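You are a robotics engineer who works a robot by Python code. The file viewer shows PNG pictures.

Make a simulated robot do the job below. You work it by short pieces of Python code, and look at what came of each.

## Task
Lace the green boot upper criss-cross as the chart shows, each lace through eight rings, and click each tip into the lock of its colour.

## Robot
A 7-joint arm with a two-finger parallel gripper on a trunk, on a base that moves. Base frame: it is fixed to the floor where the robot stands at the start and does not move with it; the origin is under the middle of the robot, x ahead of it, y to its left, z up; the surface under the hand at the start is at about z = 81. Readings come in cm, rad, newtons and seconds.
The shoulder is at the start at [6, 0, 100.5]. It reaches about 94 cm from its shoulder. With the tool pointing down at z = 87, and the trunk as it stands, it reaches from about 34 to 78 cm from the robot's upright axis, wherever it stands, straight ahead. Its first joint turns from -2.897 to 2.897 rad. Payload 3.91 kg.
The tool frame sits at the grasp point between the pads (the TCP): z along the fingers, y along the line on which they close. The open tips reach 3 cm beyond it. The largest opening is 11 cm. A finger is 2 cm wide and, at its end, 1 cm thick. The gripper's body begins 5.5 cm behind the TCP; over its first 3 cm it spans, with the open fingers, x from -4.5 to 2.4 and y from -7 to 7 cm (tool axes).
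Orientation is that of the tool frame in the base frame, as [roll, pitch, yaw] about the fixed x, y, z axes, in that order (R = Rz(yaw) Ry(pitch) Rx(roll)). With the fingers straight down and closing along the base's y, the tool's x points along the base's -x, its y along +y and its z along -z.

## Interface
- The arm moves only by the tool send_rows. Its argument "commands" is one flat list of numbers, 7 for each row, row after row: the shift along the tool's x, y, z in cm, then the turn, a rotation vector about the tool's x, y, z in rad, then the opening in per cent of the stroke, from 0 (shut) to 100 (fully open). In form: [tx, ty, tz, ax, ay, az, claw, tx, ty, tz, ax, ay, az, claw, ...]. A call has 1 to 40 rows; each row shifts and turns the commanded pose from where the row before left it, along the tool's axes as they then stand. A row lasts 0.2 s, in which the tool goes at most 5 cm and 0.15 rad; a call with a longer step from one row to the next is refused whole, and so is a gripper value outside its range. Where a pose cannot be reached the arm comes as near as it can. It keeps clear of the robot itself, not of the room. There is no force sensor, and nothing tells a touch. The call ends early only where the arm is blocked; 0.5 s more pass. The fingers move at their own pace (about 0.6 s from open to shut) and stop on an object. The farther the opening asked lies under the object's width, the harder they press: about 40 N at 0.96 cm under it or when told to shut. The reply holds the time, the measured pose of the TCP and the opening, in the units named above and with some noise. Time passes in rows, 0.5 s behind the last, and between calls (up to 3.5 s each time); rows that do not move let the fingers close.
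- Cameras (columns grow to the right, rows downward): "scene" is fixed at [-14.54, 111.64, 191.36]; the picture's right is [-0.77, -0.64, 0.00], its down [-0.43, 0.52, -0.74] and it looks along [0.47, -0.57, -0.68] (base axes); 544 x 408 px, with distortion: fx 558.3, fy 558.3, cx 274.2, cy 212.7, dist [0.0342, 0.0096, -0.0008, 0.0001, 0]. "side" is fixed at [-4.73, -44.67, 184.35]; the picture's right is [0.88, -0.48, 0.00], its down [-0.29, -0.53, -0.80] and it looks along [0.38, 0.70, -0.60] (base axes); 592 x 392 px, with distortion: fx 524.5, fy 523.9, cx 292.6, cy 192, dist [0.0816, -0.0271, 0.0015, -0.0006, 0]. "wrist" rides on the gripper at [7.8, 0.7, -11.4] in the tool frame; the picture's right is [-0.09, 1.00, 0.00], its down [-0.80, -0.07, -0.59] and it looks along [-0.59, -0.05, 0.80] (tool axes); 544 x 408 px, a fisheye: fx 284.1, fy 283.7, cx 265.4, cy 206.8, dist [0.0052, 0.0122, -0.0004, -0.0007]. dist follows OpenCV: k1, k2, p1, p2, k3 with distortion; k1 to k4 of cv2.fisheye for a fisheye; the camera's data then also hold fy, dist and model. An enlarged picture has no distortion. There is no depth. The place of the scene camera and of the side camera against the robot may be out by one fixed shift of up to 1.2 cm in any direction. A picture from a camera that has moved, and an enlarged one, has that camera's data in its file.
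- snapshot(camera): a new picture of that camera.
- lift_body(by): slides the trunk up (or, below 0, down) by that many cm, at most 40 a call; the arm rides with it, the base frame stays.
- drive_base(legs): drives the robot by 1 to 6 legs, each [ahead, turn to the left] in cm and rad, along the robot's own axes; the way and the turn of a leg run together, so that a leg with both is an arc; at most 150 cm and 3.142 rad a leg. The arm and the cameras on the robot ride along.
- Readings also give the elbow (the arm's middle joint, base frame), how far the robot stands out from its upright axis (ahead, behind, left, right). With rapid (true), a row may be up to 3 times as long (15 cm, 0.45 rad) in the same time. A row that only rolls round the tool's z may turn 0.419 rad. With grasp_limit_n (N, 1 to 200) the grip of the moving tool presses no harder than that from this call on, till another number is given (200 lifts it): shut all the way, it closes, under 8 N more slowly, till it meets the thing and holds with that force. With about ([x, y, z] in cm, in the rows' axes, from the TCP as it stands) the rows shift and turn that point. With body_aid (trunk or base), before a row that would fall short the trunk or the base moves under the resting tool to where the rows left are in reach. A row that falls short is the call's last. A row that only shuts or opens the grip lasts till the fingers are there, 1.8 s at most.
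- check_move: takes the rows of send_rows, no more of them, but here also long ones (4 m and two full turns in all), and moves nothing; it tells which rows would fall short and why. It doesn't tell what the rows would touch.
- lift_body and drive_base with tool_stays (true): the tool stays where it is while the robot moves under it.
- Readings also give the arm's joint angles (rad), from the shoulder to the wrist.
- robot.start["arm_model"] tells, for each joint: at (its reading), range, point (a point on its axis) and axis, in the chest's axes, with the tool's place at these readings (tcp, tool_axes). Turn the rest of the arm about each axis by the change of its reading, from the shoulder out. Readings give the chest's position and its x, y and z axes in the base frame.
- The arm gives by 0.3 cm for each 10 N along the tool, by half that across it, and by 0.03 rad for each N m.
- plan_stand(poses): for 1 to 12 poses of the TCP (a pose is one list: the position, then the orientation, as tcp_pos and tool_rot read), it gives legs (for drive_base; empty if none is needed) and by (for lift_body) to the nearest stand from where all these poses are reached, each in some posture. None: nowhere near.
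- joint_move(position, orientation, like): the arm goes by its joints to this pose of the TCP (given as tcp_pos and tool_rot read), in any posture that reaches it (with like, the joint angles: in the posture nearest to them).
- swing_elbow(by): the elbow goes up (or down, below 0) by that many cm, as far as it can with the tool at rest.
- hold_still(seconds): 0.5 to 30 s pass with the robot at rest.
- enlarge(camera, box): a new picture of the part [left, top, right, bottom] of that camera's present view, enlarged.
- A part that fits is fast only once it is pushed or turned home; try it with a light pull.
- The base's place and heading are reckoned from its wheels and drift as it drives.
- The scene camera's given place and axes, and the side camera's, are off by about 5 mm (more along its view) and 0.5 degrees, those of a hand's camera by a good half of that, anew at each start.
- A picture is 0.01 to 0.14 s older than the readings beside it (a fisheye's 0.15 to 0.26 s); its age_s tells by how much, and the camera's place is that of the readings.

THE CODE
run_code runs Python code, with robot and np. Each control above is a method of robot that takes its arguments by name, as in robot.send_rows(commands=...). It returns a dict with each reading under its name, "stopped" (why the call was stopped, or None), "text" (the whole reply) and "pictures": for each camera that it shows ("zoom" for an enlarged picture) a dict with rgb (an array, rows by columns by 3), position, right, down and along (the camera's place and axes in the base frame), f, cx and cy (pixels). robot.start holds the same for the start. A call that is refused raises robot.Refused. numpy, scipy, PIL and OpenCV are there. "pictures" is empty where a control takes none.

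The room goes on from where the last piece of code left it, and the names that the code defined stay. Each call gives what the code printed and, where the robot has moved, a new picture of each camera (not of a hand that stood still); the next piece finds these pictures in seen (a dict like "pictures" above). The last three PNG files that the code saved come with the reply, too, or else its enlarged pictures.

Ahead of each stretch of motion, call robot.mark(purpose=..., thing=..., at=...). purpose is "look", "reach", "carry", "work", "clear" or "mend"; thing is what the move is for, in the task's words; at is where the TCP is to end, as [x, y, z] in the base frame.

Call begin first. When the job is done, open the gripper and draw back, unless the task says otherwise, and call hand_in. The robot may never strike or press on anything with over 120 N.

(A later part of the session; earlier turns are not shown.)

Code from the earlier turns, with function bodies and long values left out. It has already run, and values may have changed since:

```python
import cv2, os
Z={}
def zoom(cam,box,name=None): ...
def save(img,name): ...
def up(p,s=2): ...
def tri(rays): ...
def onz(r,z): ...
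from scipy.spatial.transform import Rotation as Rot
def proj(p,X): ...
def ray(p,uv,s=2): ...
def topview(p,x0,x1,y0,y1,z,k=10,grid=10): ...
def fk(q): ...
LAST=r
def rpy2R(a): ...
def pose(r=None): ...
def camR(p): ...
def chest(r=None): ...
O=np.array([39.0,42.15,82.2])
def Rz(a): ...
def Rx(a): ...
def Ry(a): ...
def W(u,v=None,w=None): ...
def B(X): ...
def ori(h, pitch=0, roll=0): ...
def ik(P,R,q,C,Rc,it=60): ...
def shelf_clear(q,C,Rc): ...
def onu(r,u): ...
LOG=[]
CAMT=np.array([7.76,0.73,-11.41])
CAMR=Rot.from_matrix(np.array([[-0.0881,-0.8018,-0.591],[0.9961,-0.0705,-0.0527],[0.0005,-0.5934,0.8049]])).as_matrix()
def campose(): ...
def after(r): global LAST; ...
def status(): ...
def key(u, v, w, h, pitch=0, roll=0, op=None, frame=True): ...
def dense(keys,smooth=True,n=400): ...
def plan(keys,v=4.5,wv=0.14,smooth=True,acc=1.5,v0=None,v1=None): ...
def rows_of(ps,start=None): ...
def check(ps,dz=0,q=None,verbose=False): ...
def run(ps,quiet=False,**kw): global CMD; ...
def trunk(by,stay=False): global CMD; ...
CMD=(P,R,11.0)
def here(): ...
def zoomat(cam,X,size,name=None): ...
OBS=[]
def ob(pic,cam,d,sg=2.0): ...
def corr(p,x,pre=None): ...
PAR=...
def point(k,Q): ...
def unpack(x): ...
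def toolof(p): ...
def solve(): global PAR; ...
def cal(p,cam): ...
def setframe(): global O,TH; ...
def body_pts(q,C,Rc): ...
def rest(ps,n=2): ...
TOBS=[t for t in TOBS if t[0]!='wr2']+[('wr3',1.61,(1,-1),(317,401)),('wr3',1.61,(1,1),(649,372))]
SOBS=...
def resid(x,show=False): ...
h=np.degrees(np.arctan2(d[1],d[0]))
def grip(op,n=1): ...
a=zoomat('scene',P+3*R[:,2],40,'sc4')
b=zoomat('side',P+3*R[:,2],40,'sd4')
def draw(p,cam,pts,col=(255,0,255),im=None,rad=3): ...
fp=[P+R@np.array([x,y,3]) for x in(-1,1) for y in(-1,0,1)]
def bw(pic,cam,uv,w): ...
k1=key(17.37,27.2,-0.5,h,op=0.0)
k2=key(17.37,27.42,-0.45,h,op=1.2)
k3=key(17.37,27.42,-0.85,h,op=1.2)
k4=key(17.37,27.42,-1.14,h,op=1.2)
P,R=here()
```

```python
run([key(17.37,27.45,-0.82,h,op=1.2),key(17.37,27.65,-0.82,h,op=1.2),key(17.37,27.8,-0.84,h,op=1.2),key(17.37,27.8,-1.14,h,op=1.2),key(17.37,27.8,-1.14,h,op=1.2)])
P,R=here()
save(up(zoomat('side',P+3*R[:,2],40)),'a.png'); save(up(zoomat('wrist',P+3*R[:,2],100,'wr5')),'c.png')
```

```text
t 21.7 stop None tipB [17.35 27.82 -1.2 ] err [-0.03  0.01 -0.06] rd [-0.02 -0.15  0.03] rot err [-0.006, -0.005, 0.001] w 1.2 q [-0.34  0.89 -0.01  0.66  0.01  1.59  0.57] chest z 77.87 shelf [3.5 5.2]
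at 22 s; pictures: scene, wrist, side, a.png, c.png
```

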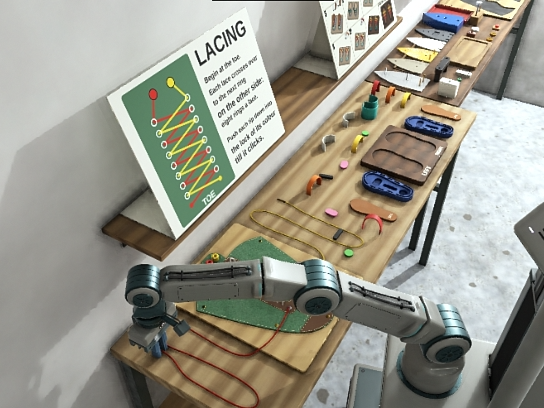

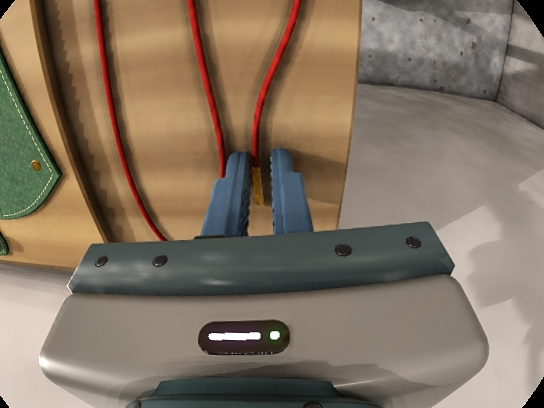

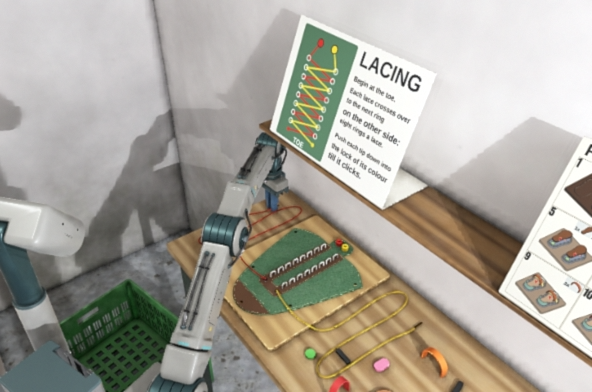

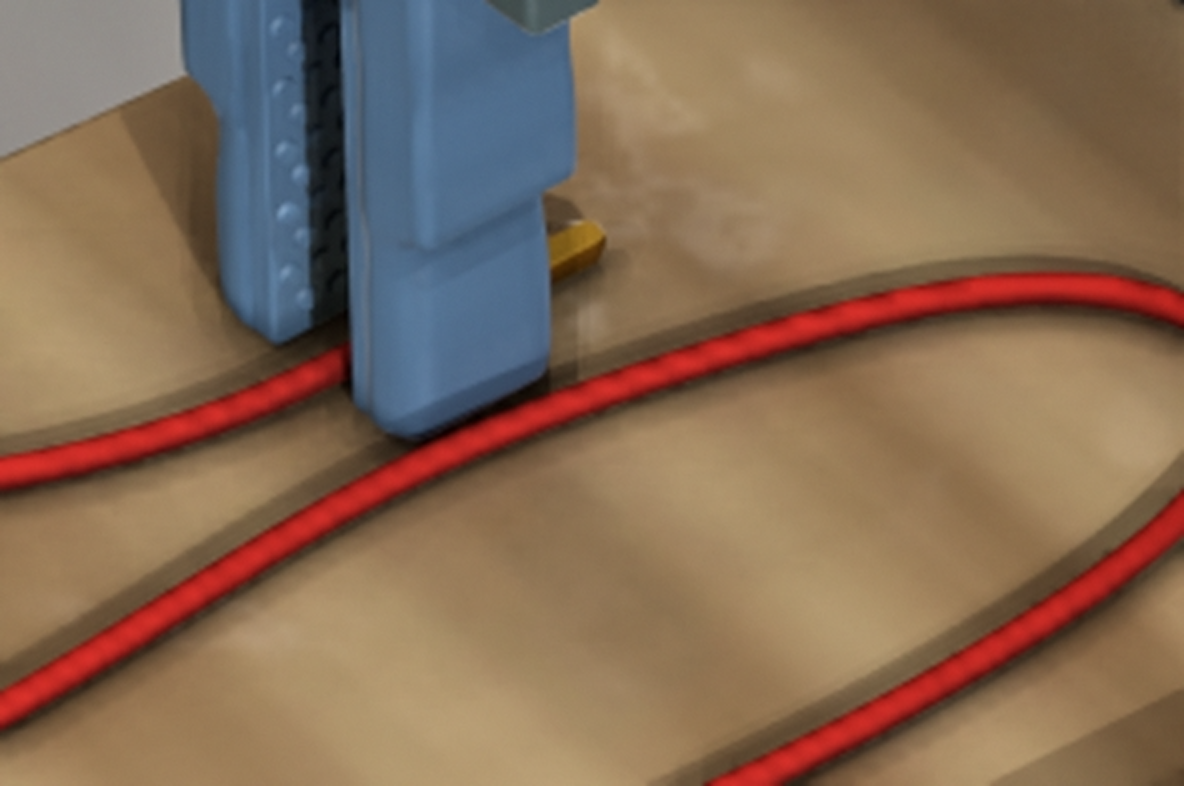

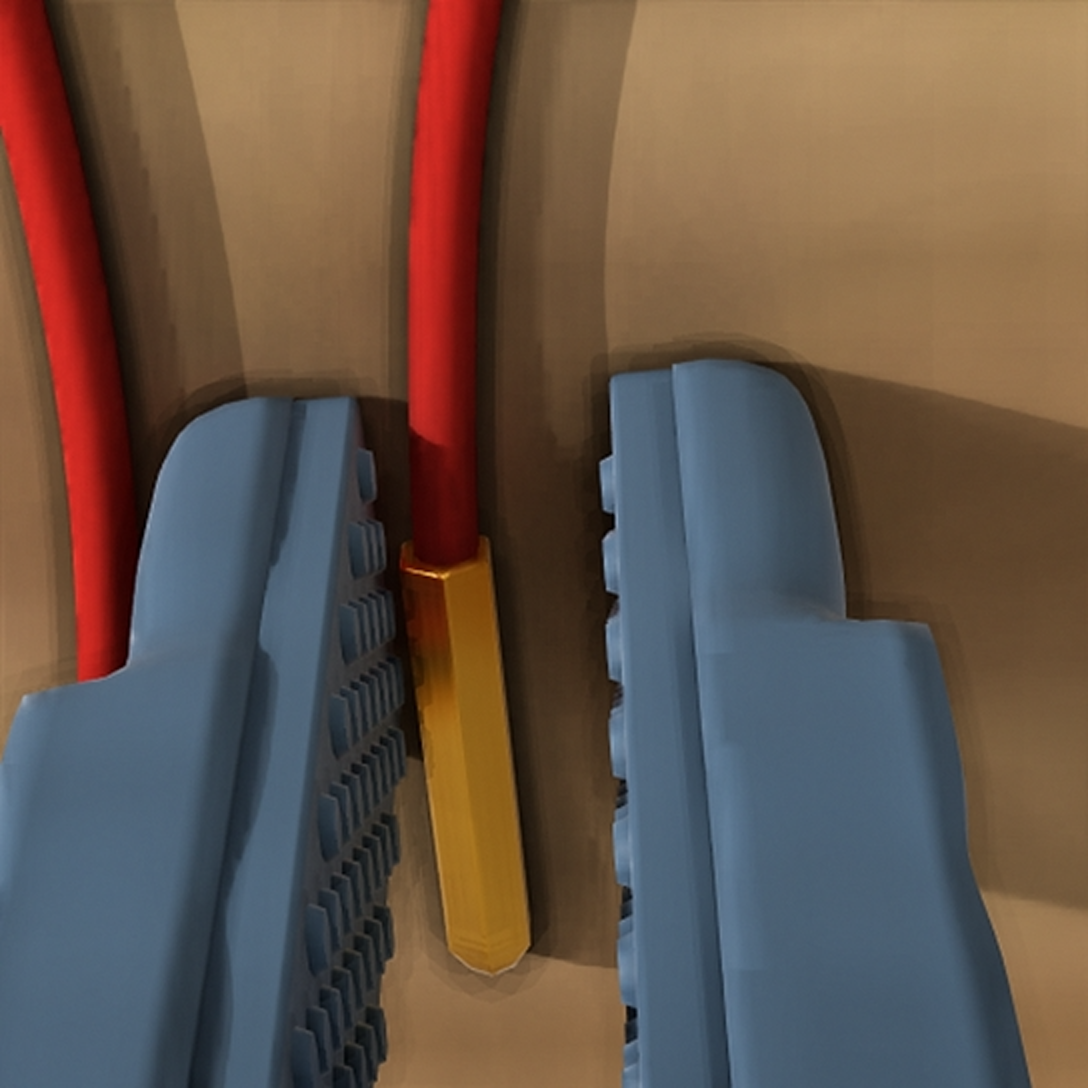

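```python
robot.mark(purpose='reach',thing='red lace tip',at=[float(x) for x in CMD[0]])
run(grip(0,2))
P,R=here()
save(up(zoomat('side',P+3*R[:,2],40)),'a.png'); save(up(zoomat('wrist',P+3*R[:,2],100,'wr6')),'c.png')
```

```text
t 22.7 stop None tipB [17.36 27.72 -1.19] err [-0.02 -0.08 -0.05] rd [-0.02 -0.2   0.03] rot err [0.0, -0.002, 0.003] w 0.47 q [-0.34  0.89 -0.01  0.66  0.01  1.6   0.57] chest z 77.86 shelf [3.6 5.2]
at 23 s; pictures: scene, wrist, side, a.png, c.png
```

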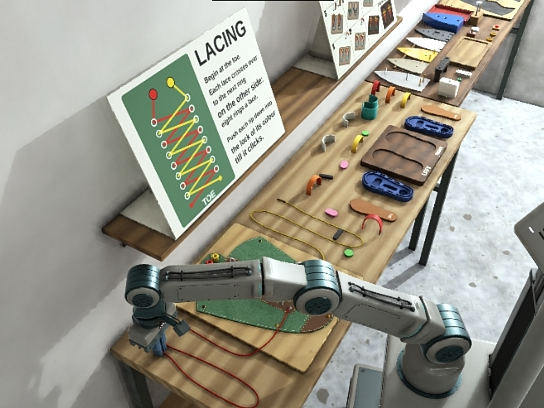

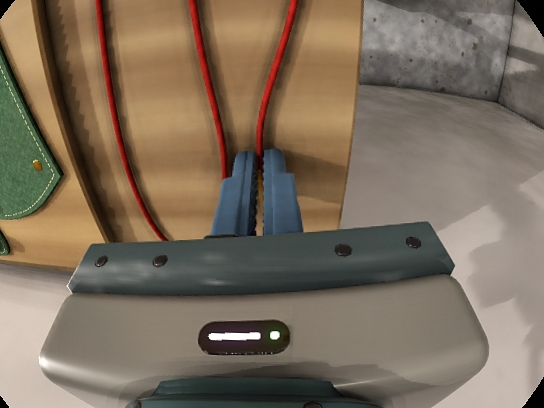

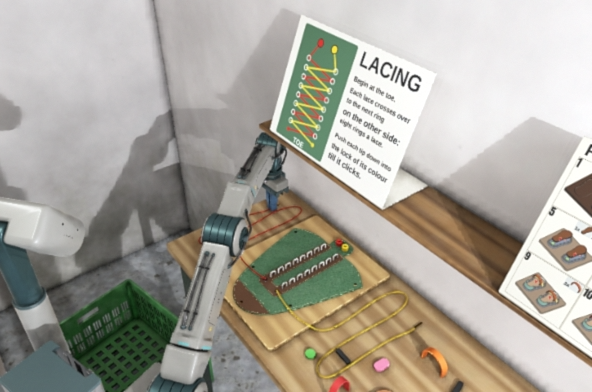

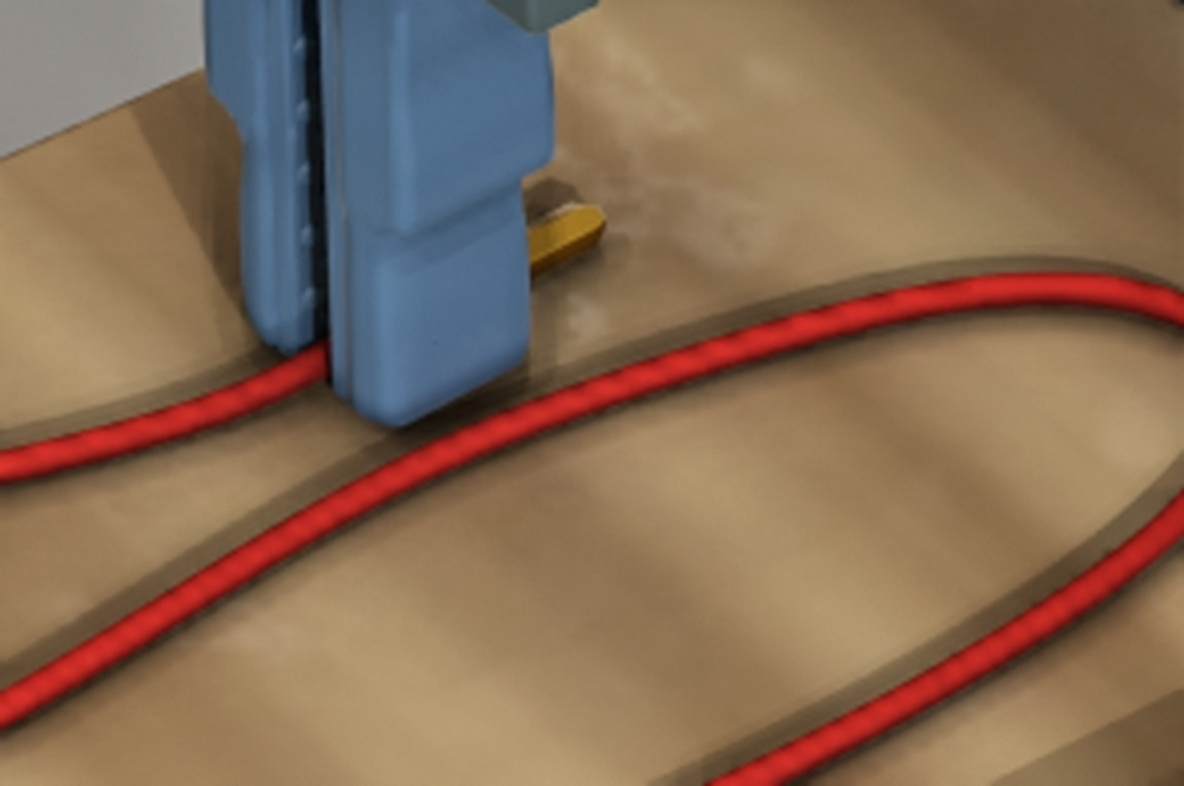

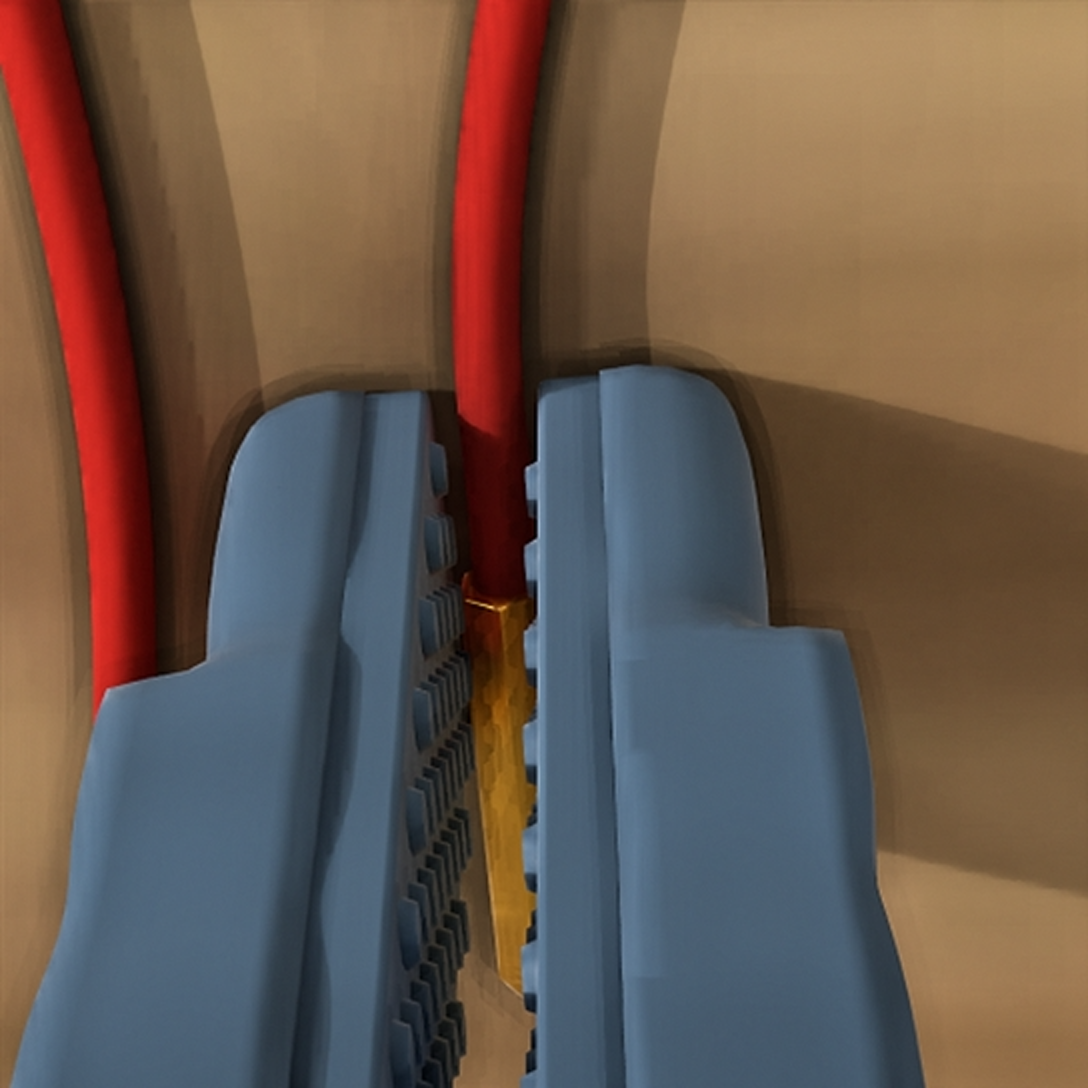

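```python
def ringpts(side,i,h=0.95,a=0.75,n=12):
    u=(i-1)*PAR['geo'][0]; v=PAR['geo'][1]*side
    pts=[(u-a,v,w) for w in np.linspace(0,h,4)]+[(u-a*np.cos(t),v,h+a*np.sin(t)) for t in np.linspace(0,np.pi,n)]+[(u+a,v,w) for w in np.linspace(h,0,4)]
    return W(np.array(pts))
allr=lambda **k: np.vstack([ringpts(s_,i,**k) for s_ in(1,-1) for i in range(1,9)])
im=draw(Z['w2_boot'],'wrist',allr(),rad=2); save(im[200:850,:800],'a.png')
save(draw(Z['sd_boot'],'side',allr(),rad=1),'b.png')
def intool(pic,uv,z=None,y=None,x=None):
    p=Z[pic] if isinstance(pic,str) else pic
    P,R=toolof(p); o,d=ray(cal(p,'wrist'),uv); o=R.T@(o-P); d=R.T@d
    i,val=(2,z) if z is not None else ((1,y) if y is not None else (0,x))
    return o+d*(val-o[i])/d[i]
print(intool('wr6',(500,578),z=2.76), intool('wr6',(497,602),z=2.52),intool('wr5',(446,545),z=2.76),intool('wr5',(490,945),z=2.76),intool('wr5',(492,974),z=2.52),intool('wr5',(440,575),z=2.52))
```

```text
[-0.08  0.    2.76] [-0.09 -0.01  2.52] [ 0.15 -0.27  2.76] [-2.54 -0.29  2.76] [-2.58 -0.28  2.52] [ 0.1  -0.3   2.52]
at 23 s; pictures: a.png, b.png
```

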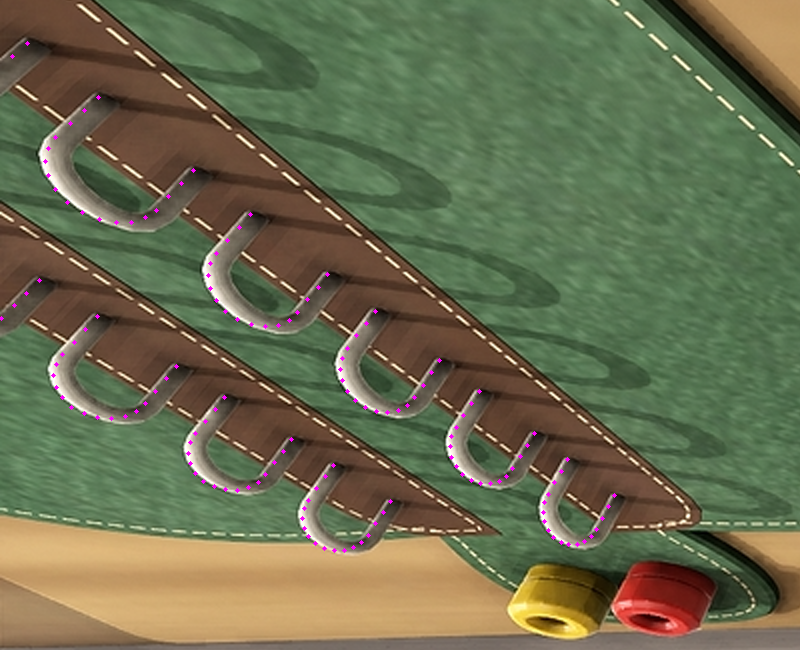

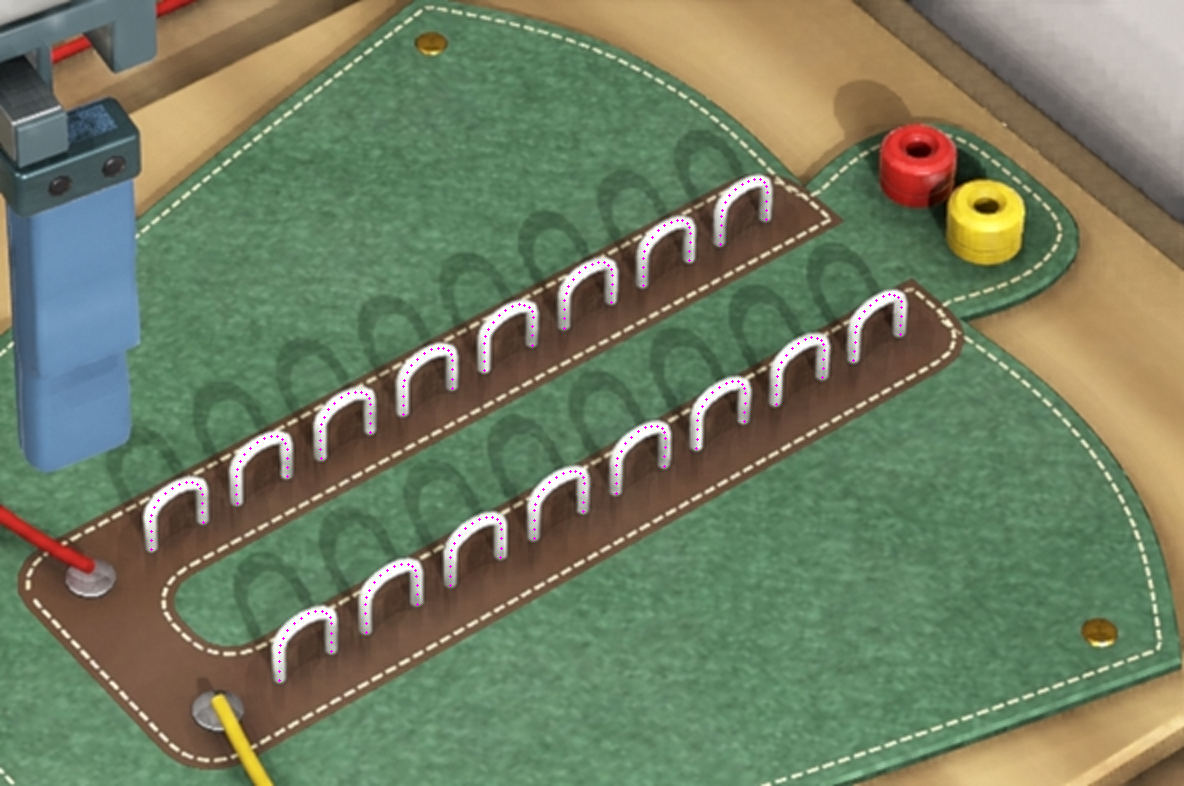

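```python
NOSE=2.78
def nkey(u,v,w,h,pitch=0,roll=0,op=None,nose=None):
    # key by the aglet's nose (centre line 0.25 above the fingertip plane)
    R=ori(h,pitch,roll); n=NOSE if nose is None else nose
    return (W(u,v,w)-R@np.array([-n,0,2.75]),R,op)
def look(sz=(60,60,130),X=None,cams=('scene','side','wrist'),rings=False):
    P,R=here(); X=P+3*R[:,2]-1.0*R[:,0] if X is None else X
    for cam,s_,n in zip(('scene','side','wrist'),sz,'abc'):
        if cam in cams:
            p=zoomat(cam,X,s_,cam); im=up(p)
            if rings: im=draw(p,cam,allr(h=0.9),rad=1)
            save(im,n+'.png')
robot.mark(purpose='carry',thing='red lace tip to right ring 1',at=[float(x) for x in W(-0.75,0.7,3.45)])
ps=plan([key(15.5,27,1.0,0,pitch=6),key(9,21,4.5,-25,pitch=10),key(1,9,5,-58),key(-1.6,2.5,3.2,-72),nkey(-0.35,-1.85,1.7,-74),nkey(0,-1.95,0.72,-74)],v=3.5,wv=0.14,acc=0.5); ps=rest(ps); check(ps)
run(ps); look(rings=True)
```

```text
rows 19 ikerr 0.00 shelf 0.5 wall 6.0 dq 0.14 lim 0.46 q6min 1.16 q end [-0.05  0.01 -0.01  1.97 -0.    1.16  1.63]
t 26.6 stop None tipB [-0.8   0.68  0.47] err [-0.03 -0.03  0.  ] rd [-0.16 -0.08  0.07] rot err [0.002, -0.001, -0.002] w 0.47 q [-0.38  0.01 -0.34  1.97  0.    1.16  1.62] chest z 77.86 shelf [10.4 20.3]
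at 27 s; pictures: scene, wrist, side, a.png, b.png, c.png
```

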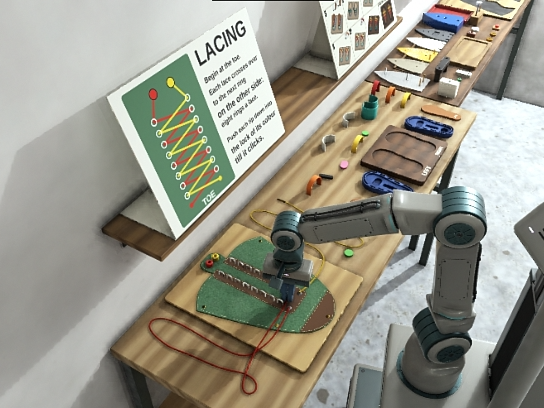

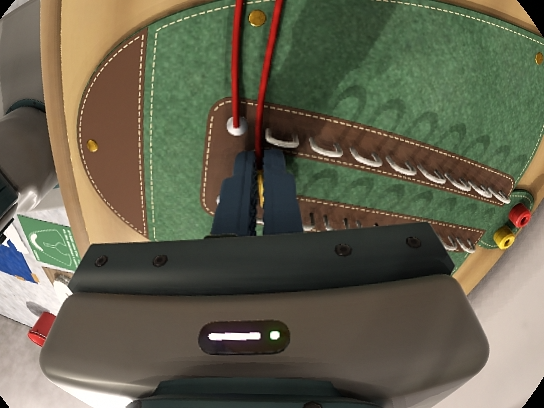

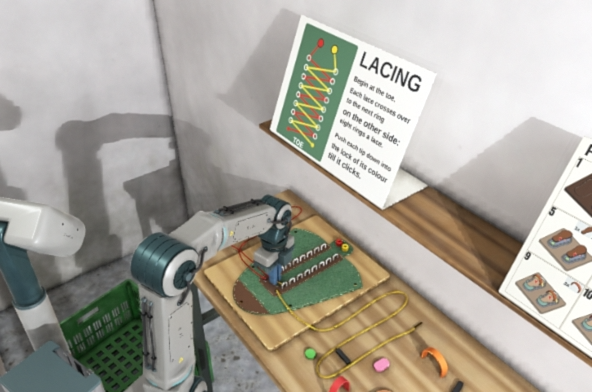

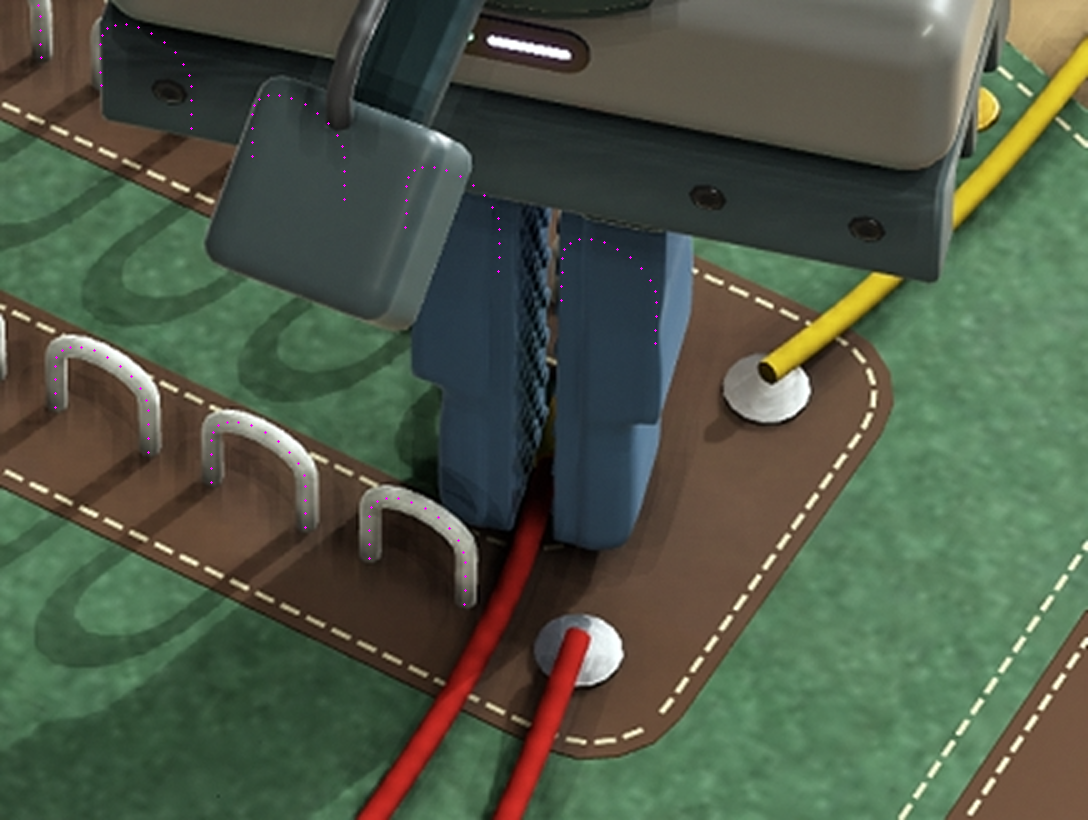

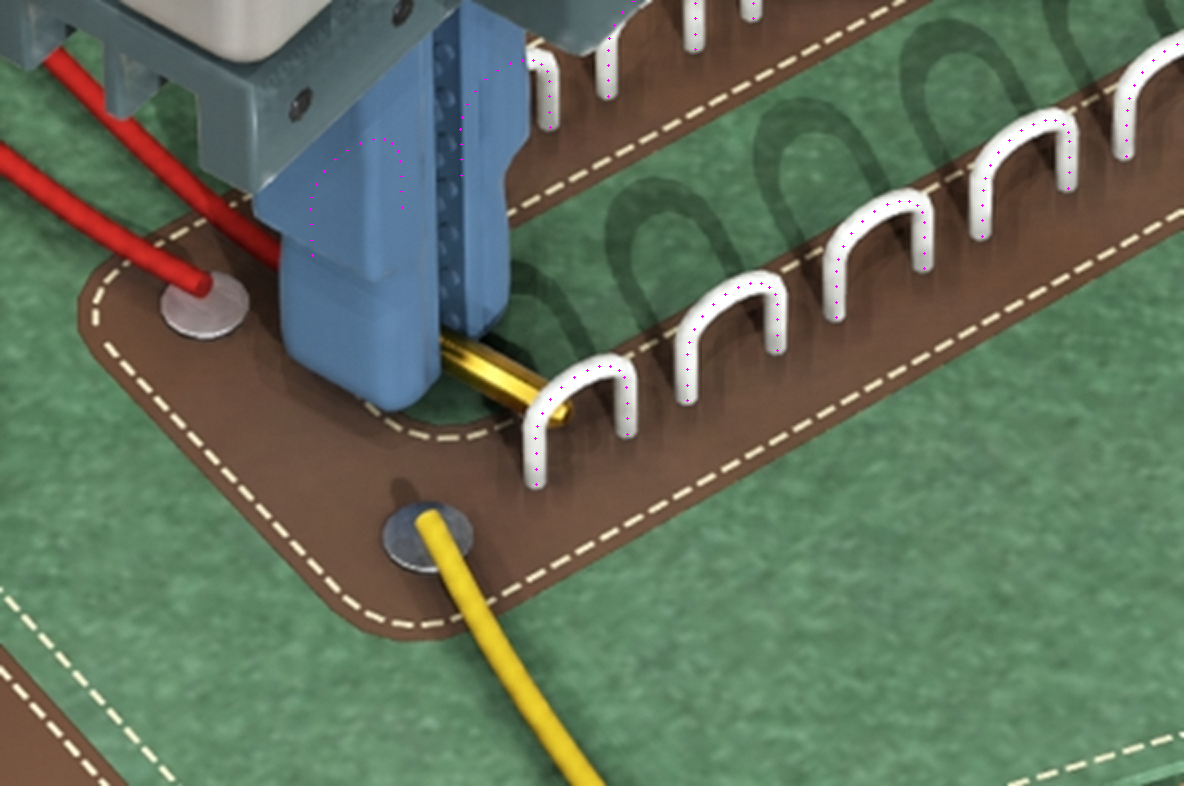

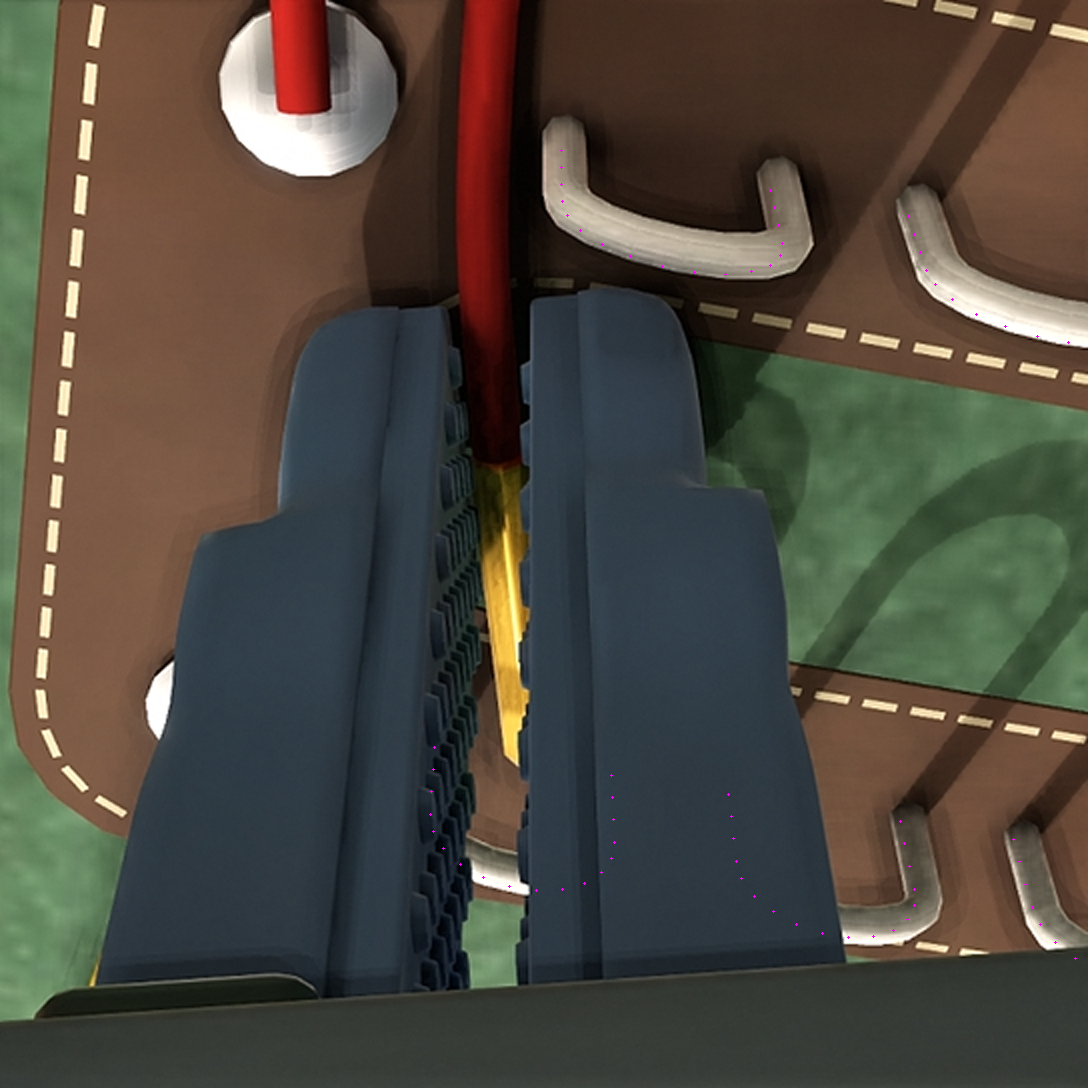

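```python
Z['sc7']=Z['scene']; Z['sd7']=Z['side']; Z['wr7']=Z['wrist']; POSE7=(CMD[0].copy(),CMD[1].copy())
a=zoom('wrist',[60,0,300,200],'w7a'); b=zoom('wrist',[330,40,544,270],'w7b')
save(draw(a,'wrist',[point(k,PAR) for k in('T','LF','ra')],rad=2),'a.png'); save(draw(b,'wrist',list(allr(h=0.9))+[point(k,PAR) for k in('LB','rl','yl')],rad=1),'b.png')
def fixed_nose(cam,uv,pic=None):
    o,d=ray(cal(Z[pic or cam],cam),uv); P,R=CMD[:2]; o=R.T@(o-P); d=R.T@d
    t=o+d*(0-o[1])/d[1]; print('tool',t,'boot',B(P+R@t)); return t
fixed_nose('side',(563,413)); fixed_nose('side',(445,343))
print(intool('wr7',(498,463),z=2.52),intool('wr7',(520,765),z=2.7))
```

```text
tool [-2.96  0.    3.03] boot [ 0.05 -2.12  0.44]
tool [-0.95  0.    2.97] boot [-0.5  -0.19  0.5 ]
[-0.05 -0.02  2.52] [-2.85 -0.12  2.7 ]
at 27 s; pictures: a.png, b.png
```

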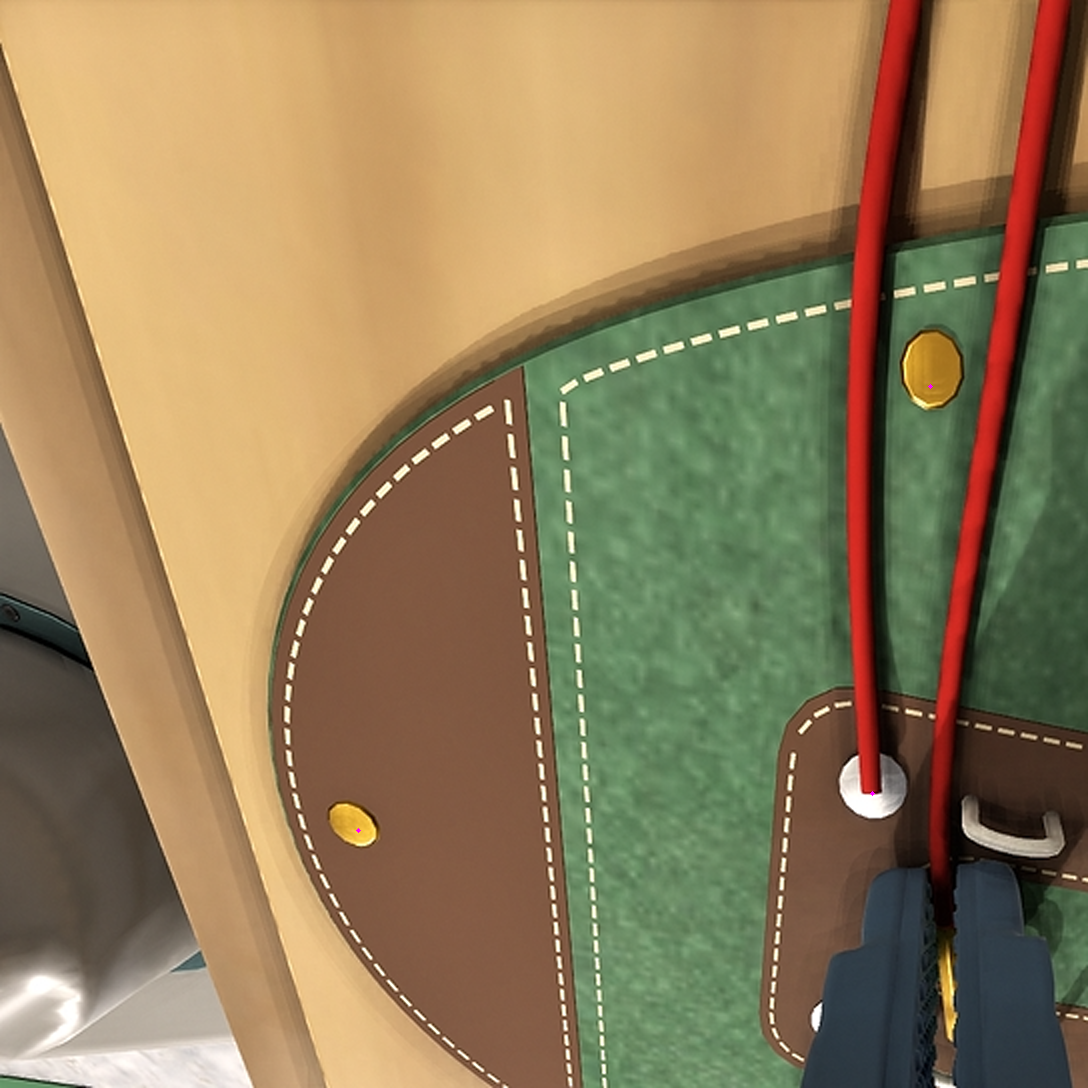

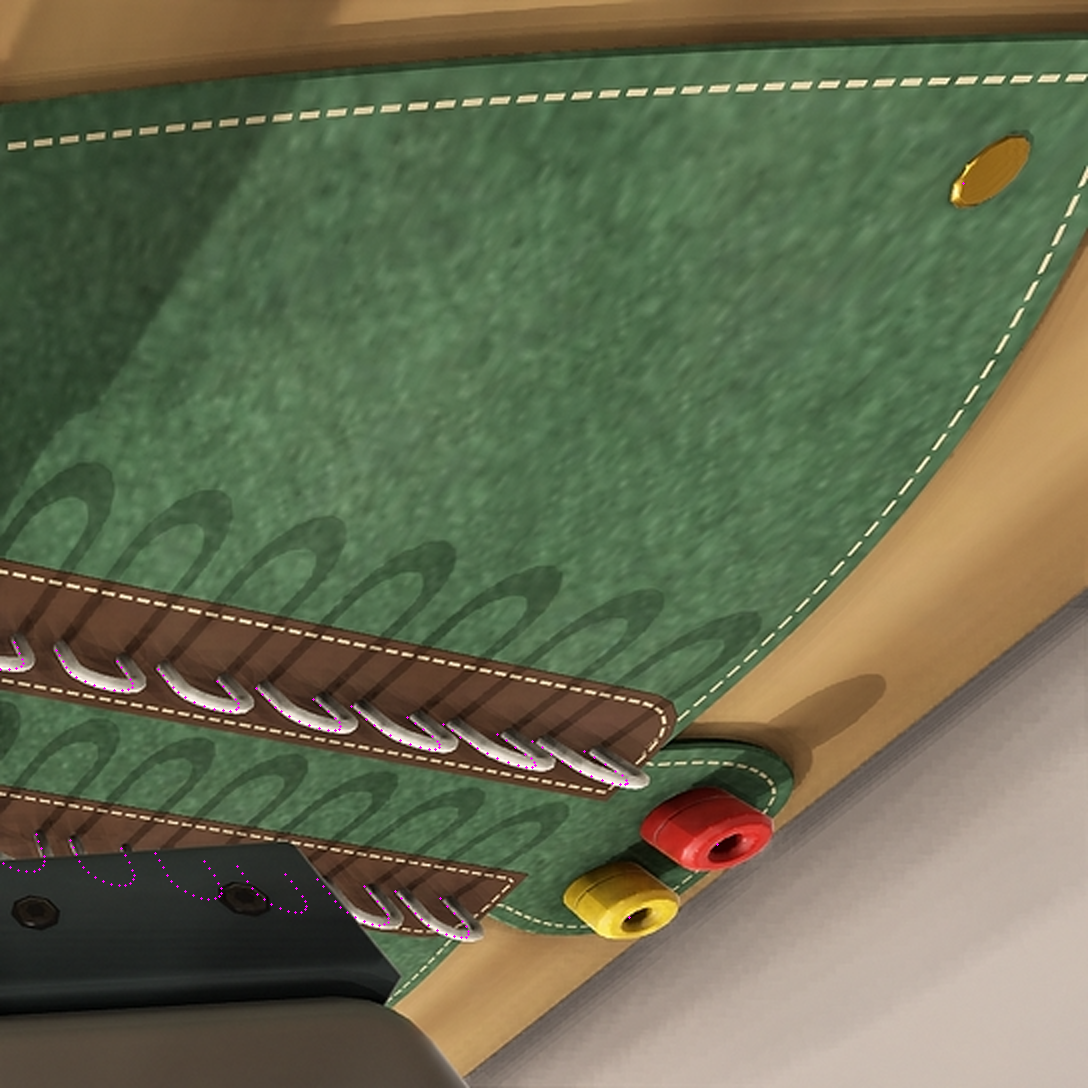

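```python
def recam():
    global CAMT,CAMR
    ts=[];rs=[]
    for l in LOG:
        R=rpy2R(l[1]); ts.append(R.T@(l[2]-l[0])); rs.append(R.T@l[3])
    print(len(ts),np.mean(ts,0),np.std(ts,0)); CAMT=(np.mean(ts,0)*len(ts)+np.array([7.8,.72,-11.39])*3)/(len(ts)+3); CAMR=Rot.from_matrix(np.array(rs)).mean().as_matrix(); print(CAMT,np.round(CAMR,4).tolist())
recam()
ob('w7a','wrist',dict(T=(353,824),LF=(932,369),ra=(873,785)),2)
ob('w7b','wrist',dict(LB=(990,171),rl=(729,844),yl=(639,914)),2)
ob('wr7','wrist',dict(ra=(309,89),L1=(566,134),L1h=(779,175),L2=(918,202),R2h=(909,817),R3=(1023,835)),4)
SOBS+=[('sc7','scene',POSE7,(1,1),(169,92),3),('sc7','scene',POSE7,(-1,1),(867,229),3),('sc7','scene',POSE7,(-1,2),(708,197),3)]
ob('sc7','scene',dict(ra=(579,650),ya=(767,388),L1=(466,599),L1h=(370,556),L2=(308,524),L3=(151,450)),3)
ob('sd7','side',dict(ra=(205,305),ya=(428,536),R1=(535,483),R1h=(627,431),R2=(686,398),R3=(834,315),R4=(980,234)),3)
STN={'wr2':'v2','w2_boot':'v2','w2_b2':'v2','wr3':'v3','w3_boot':'v3','wr7':'v7','w7a':'v7','w7b':'v7','w1_boot':'v1'}
for v in set(STN.values()): PAR[v]=np.zeros(6)
def resid(x,show=False):
    Q=unpack(x); out=[]; cams={}
    for pic,cam,k,uv,sg in OBS:
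        if pic not in cams:
            p=Z[pic]
            if pic in STN: p=corr(p,Q[STN[pic]])
            cams[pic]=corr(p,Q['wrist' if cam=='w0' else cam],Q['w0'] if cam=='w0' else None)
        e=(proj(cams[pic],point(k,Q))*2+.5-uv); out+=list(e/sg)
        if show and np.abs(e/sg).max()>1.5: print(pic,k,e)
    for pic,wd,sgn,uv in TOBS:
        P,R=toolof(Z[pic]); X=P+R@np.array([sgn[0]*Q['fg'][0],sgn[1]*(wd/2+Q['fg'][1]),3]); e=proj(corr(Z[pic],Q['wrist']),X)*2+.5-uv; out+=list(e/3)
        if show: print(pic,sgn,e)
    for pic,cam,ps_,(sg_,i),uv,sg in SOBS:
        P,R=toolof(Z[pic]) if ps_ is None else ps_[:2]; s_=Q['scr']; e=proj(corr(Z[pic],Q[cam]),P+R@np.array([s_[0],sg_*s_[i],s_[3]]))*2+.5-uv; out+=list(e/sg)
        if show: print(pic,sg_,i,e)
    for c in('scene','side'): out+=list(Q[c][:3]/1.5)+list(Q[c][3:]/0.015)
    out+=list(Q['wrist'][:3]/0.25)+list(Q['wrist'][3:]/0.005)+list(Q['w0']/[1.5,1.5,0.02])+[(Q['geo'][0]-2.5)/0.02,(Q['rn'][2]-Q['rr'][2])/0.03,(Q['yn'][2]-Q['yr'][2])/0.03,(Q['yn'][2]-Q['rn'][2])/0.03,(Q['scr'][0]-2.42)/0.05]
    for v in sorted(set(STN.values())): out+=list(Q[v][:3]/(0.1 if v=='v2' else 0.05))+list(Q[v][3:]/0.002)
    return np.array(out)
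solve(); setframe()
print(B(CMD[0]+3*CMD[1][:,2]))
fixed_nose('side',(563,413),'sd7'); fixed_nose('side',(445,343),'sd7')
print(intool('wr7',(498,463),z=2.52),intool('wr7',(520,765),z=2.7))
```

```text
8 [  7.79   0.77 -11.37] [0.04 0.07 0.06]
[  7.79   0.76 -11.38] [[-0.0874, -0.8009, -0.5923], [0.9962, -0.0705, -0.0517], [-0.0004, -0.5946, 0.804]]
sc_boot rl [-1.15  3.36]
w2_boot rl [-4.12  0.28]
wr2 rr [ 0.12 -6.17]
w1_fing (1, -1) [ 0.44 -0.51]
w1_fing (-1, -1) [-0.92 -1.27]
w1_fing (1, 1) [0.33 1.72]
w1_fing (-1, 1) [0.32 1.76]
wr3 (1, -1) [-0.11 -1.01]
wr3 (1, 1) [-0.18  0.65]
w1_fing -1 2 [-0.16 -0.35]
w1_fing 1 2 [0.08 0.17]
w1_fing 1 1 [0.5  0.74]
w1_boot -1 1 [-1.19 -0.87]
sc3 1 1 [-0.54 -1.48]
sc3 1 2 [ 0.42 -0.32]
sc3 -1 1 [0.09 5.31]
sd3 -1 1 [-0.44  1.84]
sd3 -1 2 [0.88 1.57]
sc7 1 1 [-0.3  -3.69]
sc7 -1 1 [-1.97  0.94]
sc7 -1 2 [-1.5  0.7]
scene [-2.683, -0.777, 2.327, -0.006, 0.019, 0.012] +- [0.395, 0.267, 0.217, 0.002, 0.003, 0.001]
side [0.938, 0.058, 0.612, -0.004, 0.007, 0.01] +- [0.381, 0.305, 0.322, 0.002, 0.002, 0.002]
wrist [0.152, 0.155, -0.056, 0.001, 0.002, 0.001] +- [0.017, 0.039, 0.067, 0.002, 0.001, 0.001]
w0 [1.469, -0.289, -0.016] +- [0.073, 0.075, 0.002]
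boot [40.145, 41.436, 81.248, 0.129] +- [0.044, 0.056, 0.091, 0.001]
geo [2.489, 2.592, 0.747] +- [0.006, 0.009, 0.007]
T [-11.663, 0.015] +- [0.037, 0.032]
F [-2.498, 8.47] +- [0.021, 0.022]
Bk [15.419, 12.964] +- [0.042, 0.033]
an [-2.498, 2.587, 0.107] +- [0.017, 0.014, 0.028]
lk [22.057, 1.306, 1.243] +- [0.058, 0.024, 0.035]
rh [0.044] +- [0.024]
rn [56.196, 70.872, 80.258] +- [0.083, 0.046, 0.106]
rr [53.617, 70.375, 80.276] +- [0.073, 0.043, 0.107]
yn [64.748, 13.175, 80.263] +- [0.129, 0.133, 0.107]
yr [62.086, 12.764, 80.273] +- [0.127, 0.135, 0.111]
fg [0.94, 0.082] +- [0.024, 0.012]
scr [2.32, 4.56, 2.504, -6.399] +- [0.045, 0.023, 0.016, 0.07]
v2 [-0.08, 0.009, 0.026, 0.0, 0.0, 0.0] +- [0.058, 0.061, 0.055, 0.002, 0.002, 0.002]
v7 [0.045, -0.039, 0.063, 0.0, 0.0, -0.0] +- [0.042, 0.039, 0.057, 0.002, 0.002, 0.001]
v1 [0.025, 0.001, 0.007, -0.0, 0.004, -0.002] +- [0.056, 0.047, 0.05, 0.002, 0.002, 0.002]
v3 [-0.022, 0.02, -0.014, -0.0, -0.001, 0.0] +- [0.041, 0.041, 0.046, 0.002, 0.002, 0.002]
[-0.77  0.57  0.39]
tool [-2.84  0.    2.92] boot [ 0.02 -2.16  0.47]
tool [-0.85  0.    2.86] boot [-0.53 -0.24  0.53]
[-0.05 -0.03  2.52] [-2.84 -0.13  2.7 ]
at 27 s; pictures: none, as the robot has not moved
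```

```python
O[2]=81.22
def seq(keys,v=1.2,acc=0.6,wv=0.1,smooth=True,start=None,**kw):
    global CMD
    keep=CMD
    if start is not None: CMD=start
    try: return plan(keys,v=v,acc=acc,wv=wv,smooth=smooth,**kw)
    finally: CMD=keep
def then(ps,keys,**kw): return ps+seq(keys,start=ps[-1] if ps else None,**kw)
def hold(ps,op,n=1): return ps+[(ps[-1][0],ps[-1][1],op)]*n
def go(ps,minshelf=0.8,**kw):
    res,q=check(ps)
    assert res[:,0].max()<0.1 and res[:,1].min()>minshelf and res[:,2].min()>1, 'unsafe'
    run(ps,**kw)
def ringkey(side,i,s_,w,yaw,op=None,roll=0,pitch=0,du=0):
    # fingertip centre s_ cm along the aglet's line beyond the ring's centre; yaw deg toward the heel
    h=side*(90-yaw); u=(i-1)*2.495+du+s_*np.cos(np.radians(h)); v=side*2.595+s_*np.sin(np.radians(h))
    return key(u,v,w,h,pitch,roll,op)
robot.mark(purpose='work',thing='red lace tip through right ring 1',at=[float(x) for x in ringkey(-1,1,-1.4,0.08,8)[0]])
ps=seq([ringkey(-1,1,-2.3,0.45,11),ringkey(-1,1,-1.4,0.1,8)],v=0.7,acc=0.4)
ps=hold(rest(ps,1),0.95)
ps=then(ps,[ringkey(-1,1,-1.55,1.0,8),ringkey(-1,1,-1.35,2.25,8),ringkey(-1,1,0,2.4,8,op=1.3),ringkey(-1,1,1.5,2.15,8,op=1.3)],v=1.2,acc=0.6)
go(rest(ps)); look(X=W(0,-2.9,0.5),sz=(50,50,110))
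```

```text
rows 14 ikerr 0.00 shelf 9.0 wall 19.7 dq 0.03 lim 0.59 q6min 1.15 q end [ 0.07 -0.01 -0.01  1.95 -0.    1.2   1.65]
t 29.7 stop None tipB [ 0.16 -4.11  2.3 ] err [-0.04 -0.04  0.15] rd [ 0.12 -0.02  0.05] rot err [0.006, 0.002, 0.003] w 1.35 q [-0.32 -0.01 -0.4   1.94 -0.    1.21  1.65] chest z 77.86 shelf [ 8.9 19.7]
at 30 s; pictures: scene, wrist, side, a.png, b.png, c.png
```

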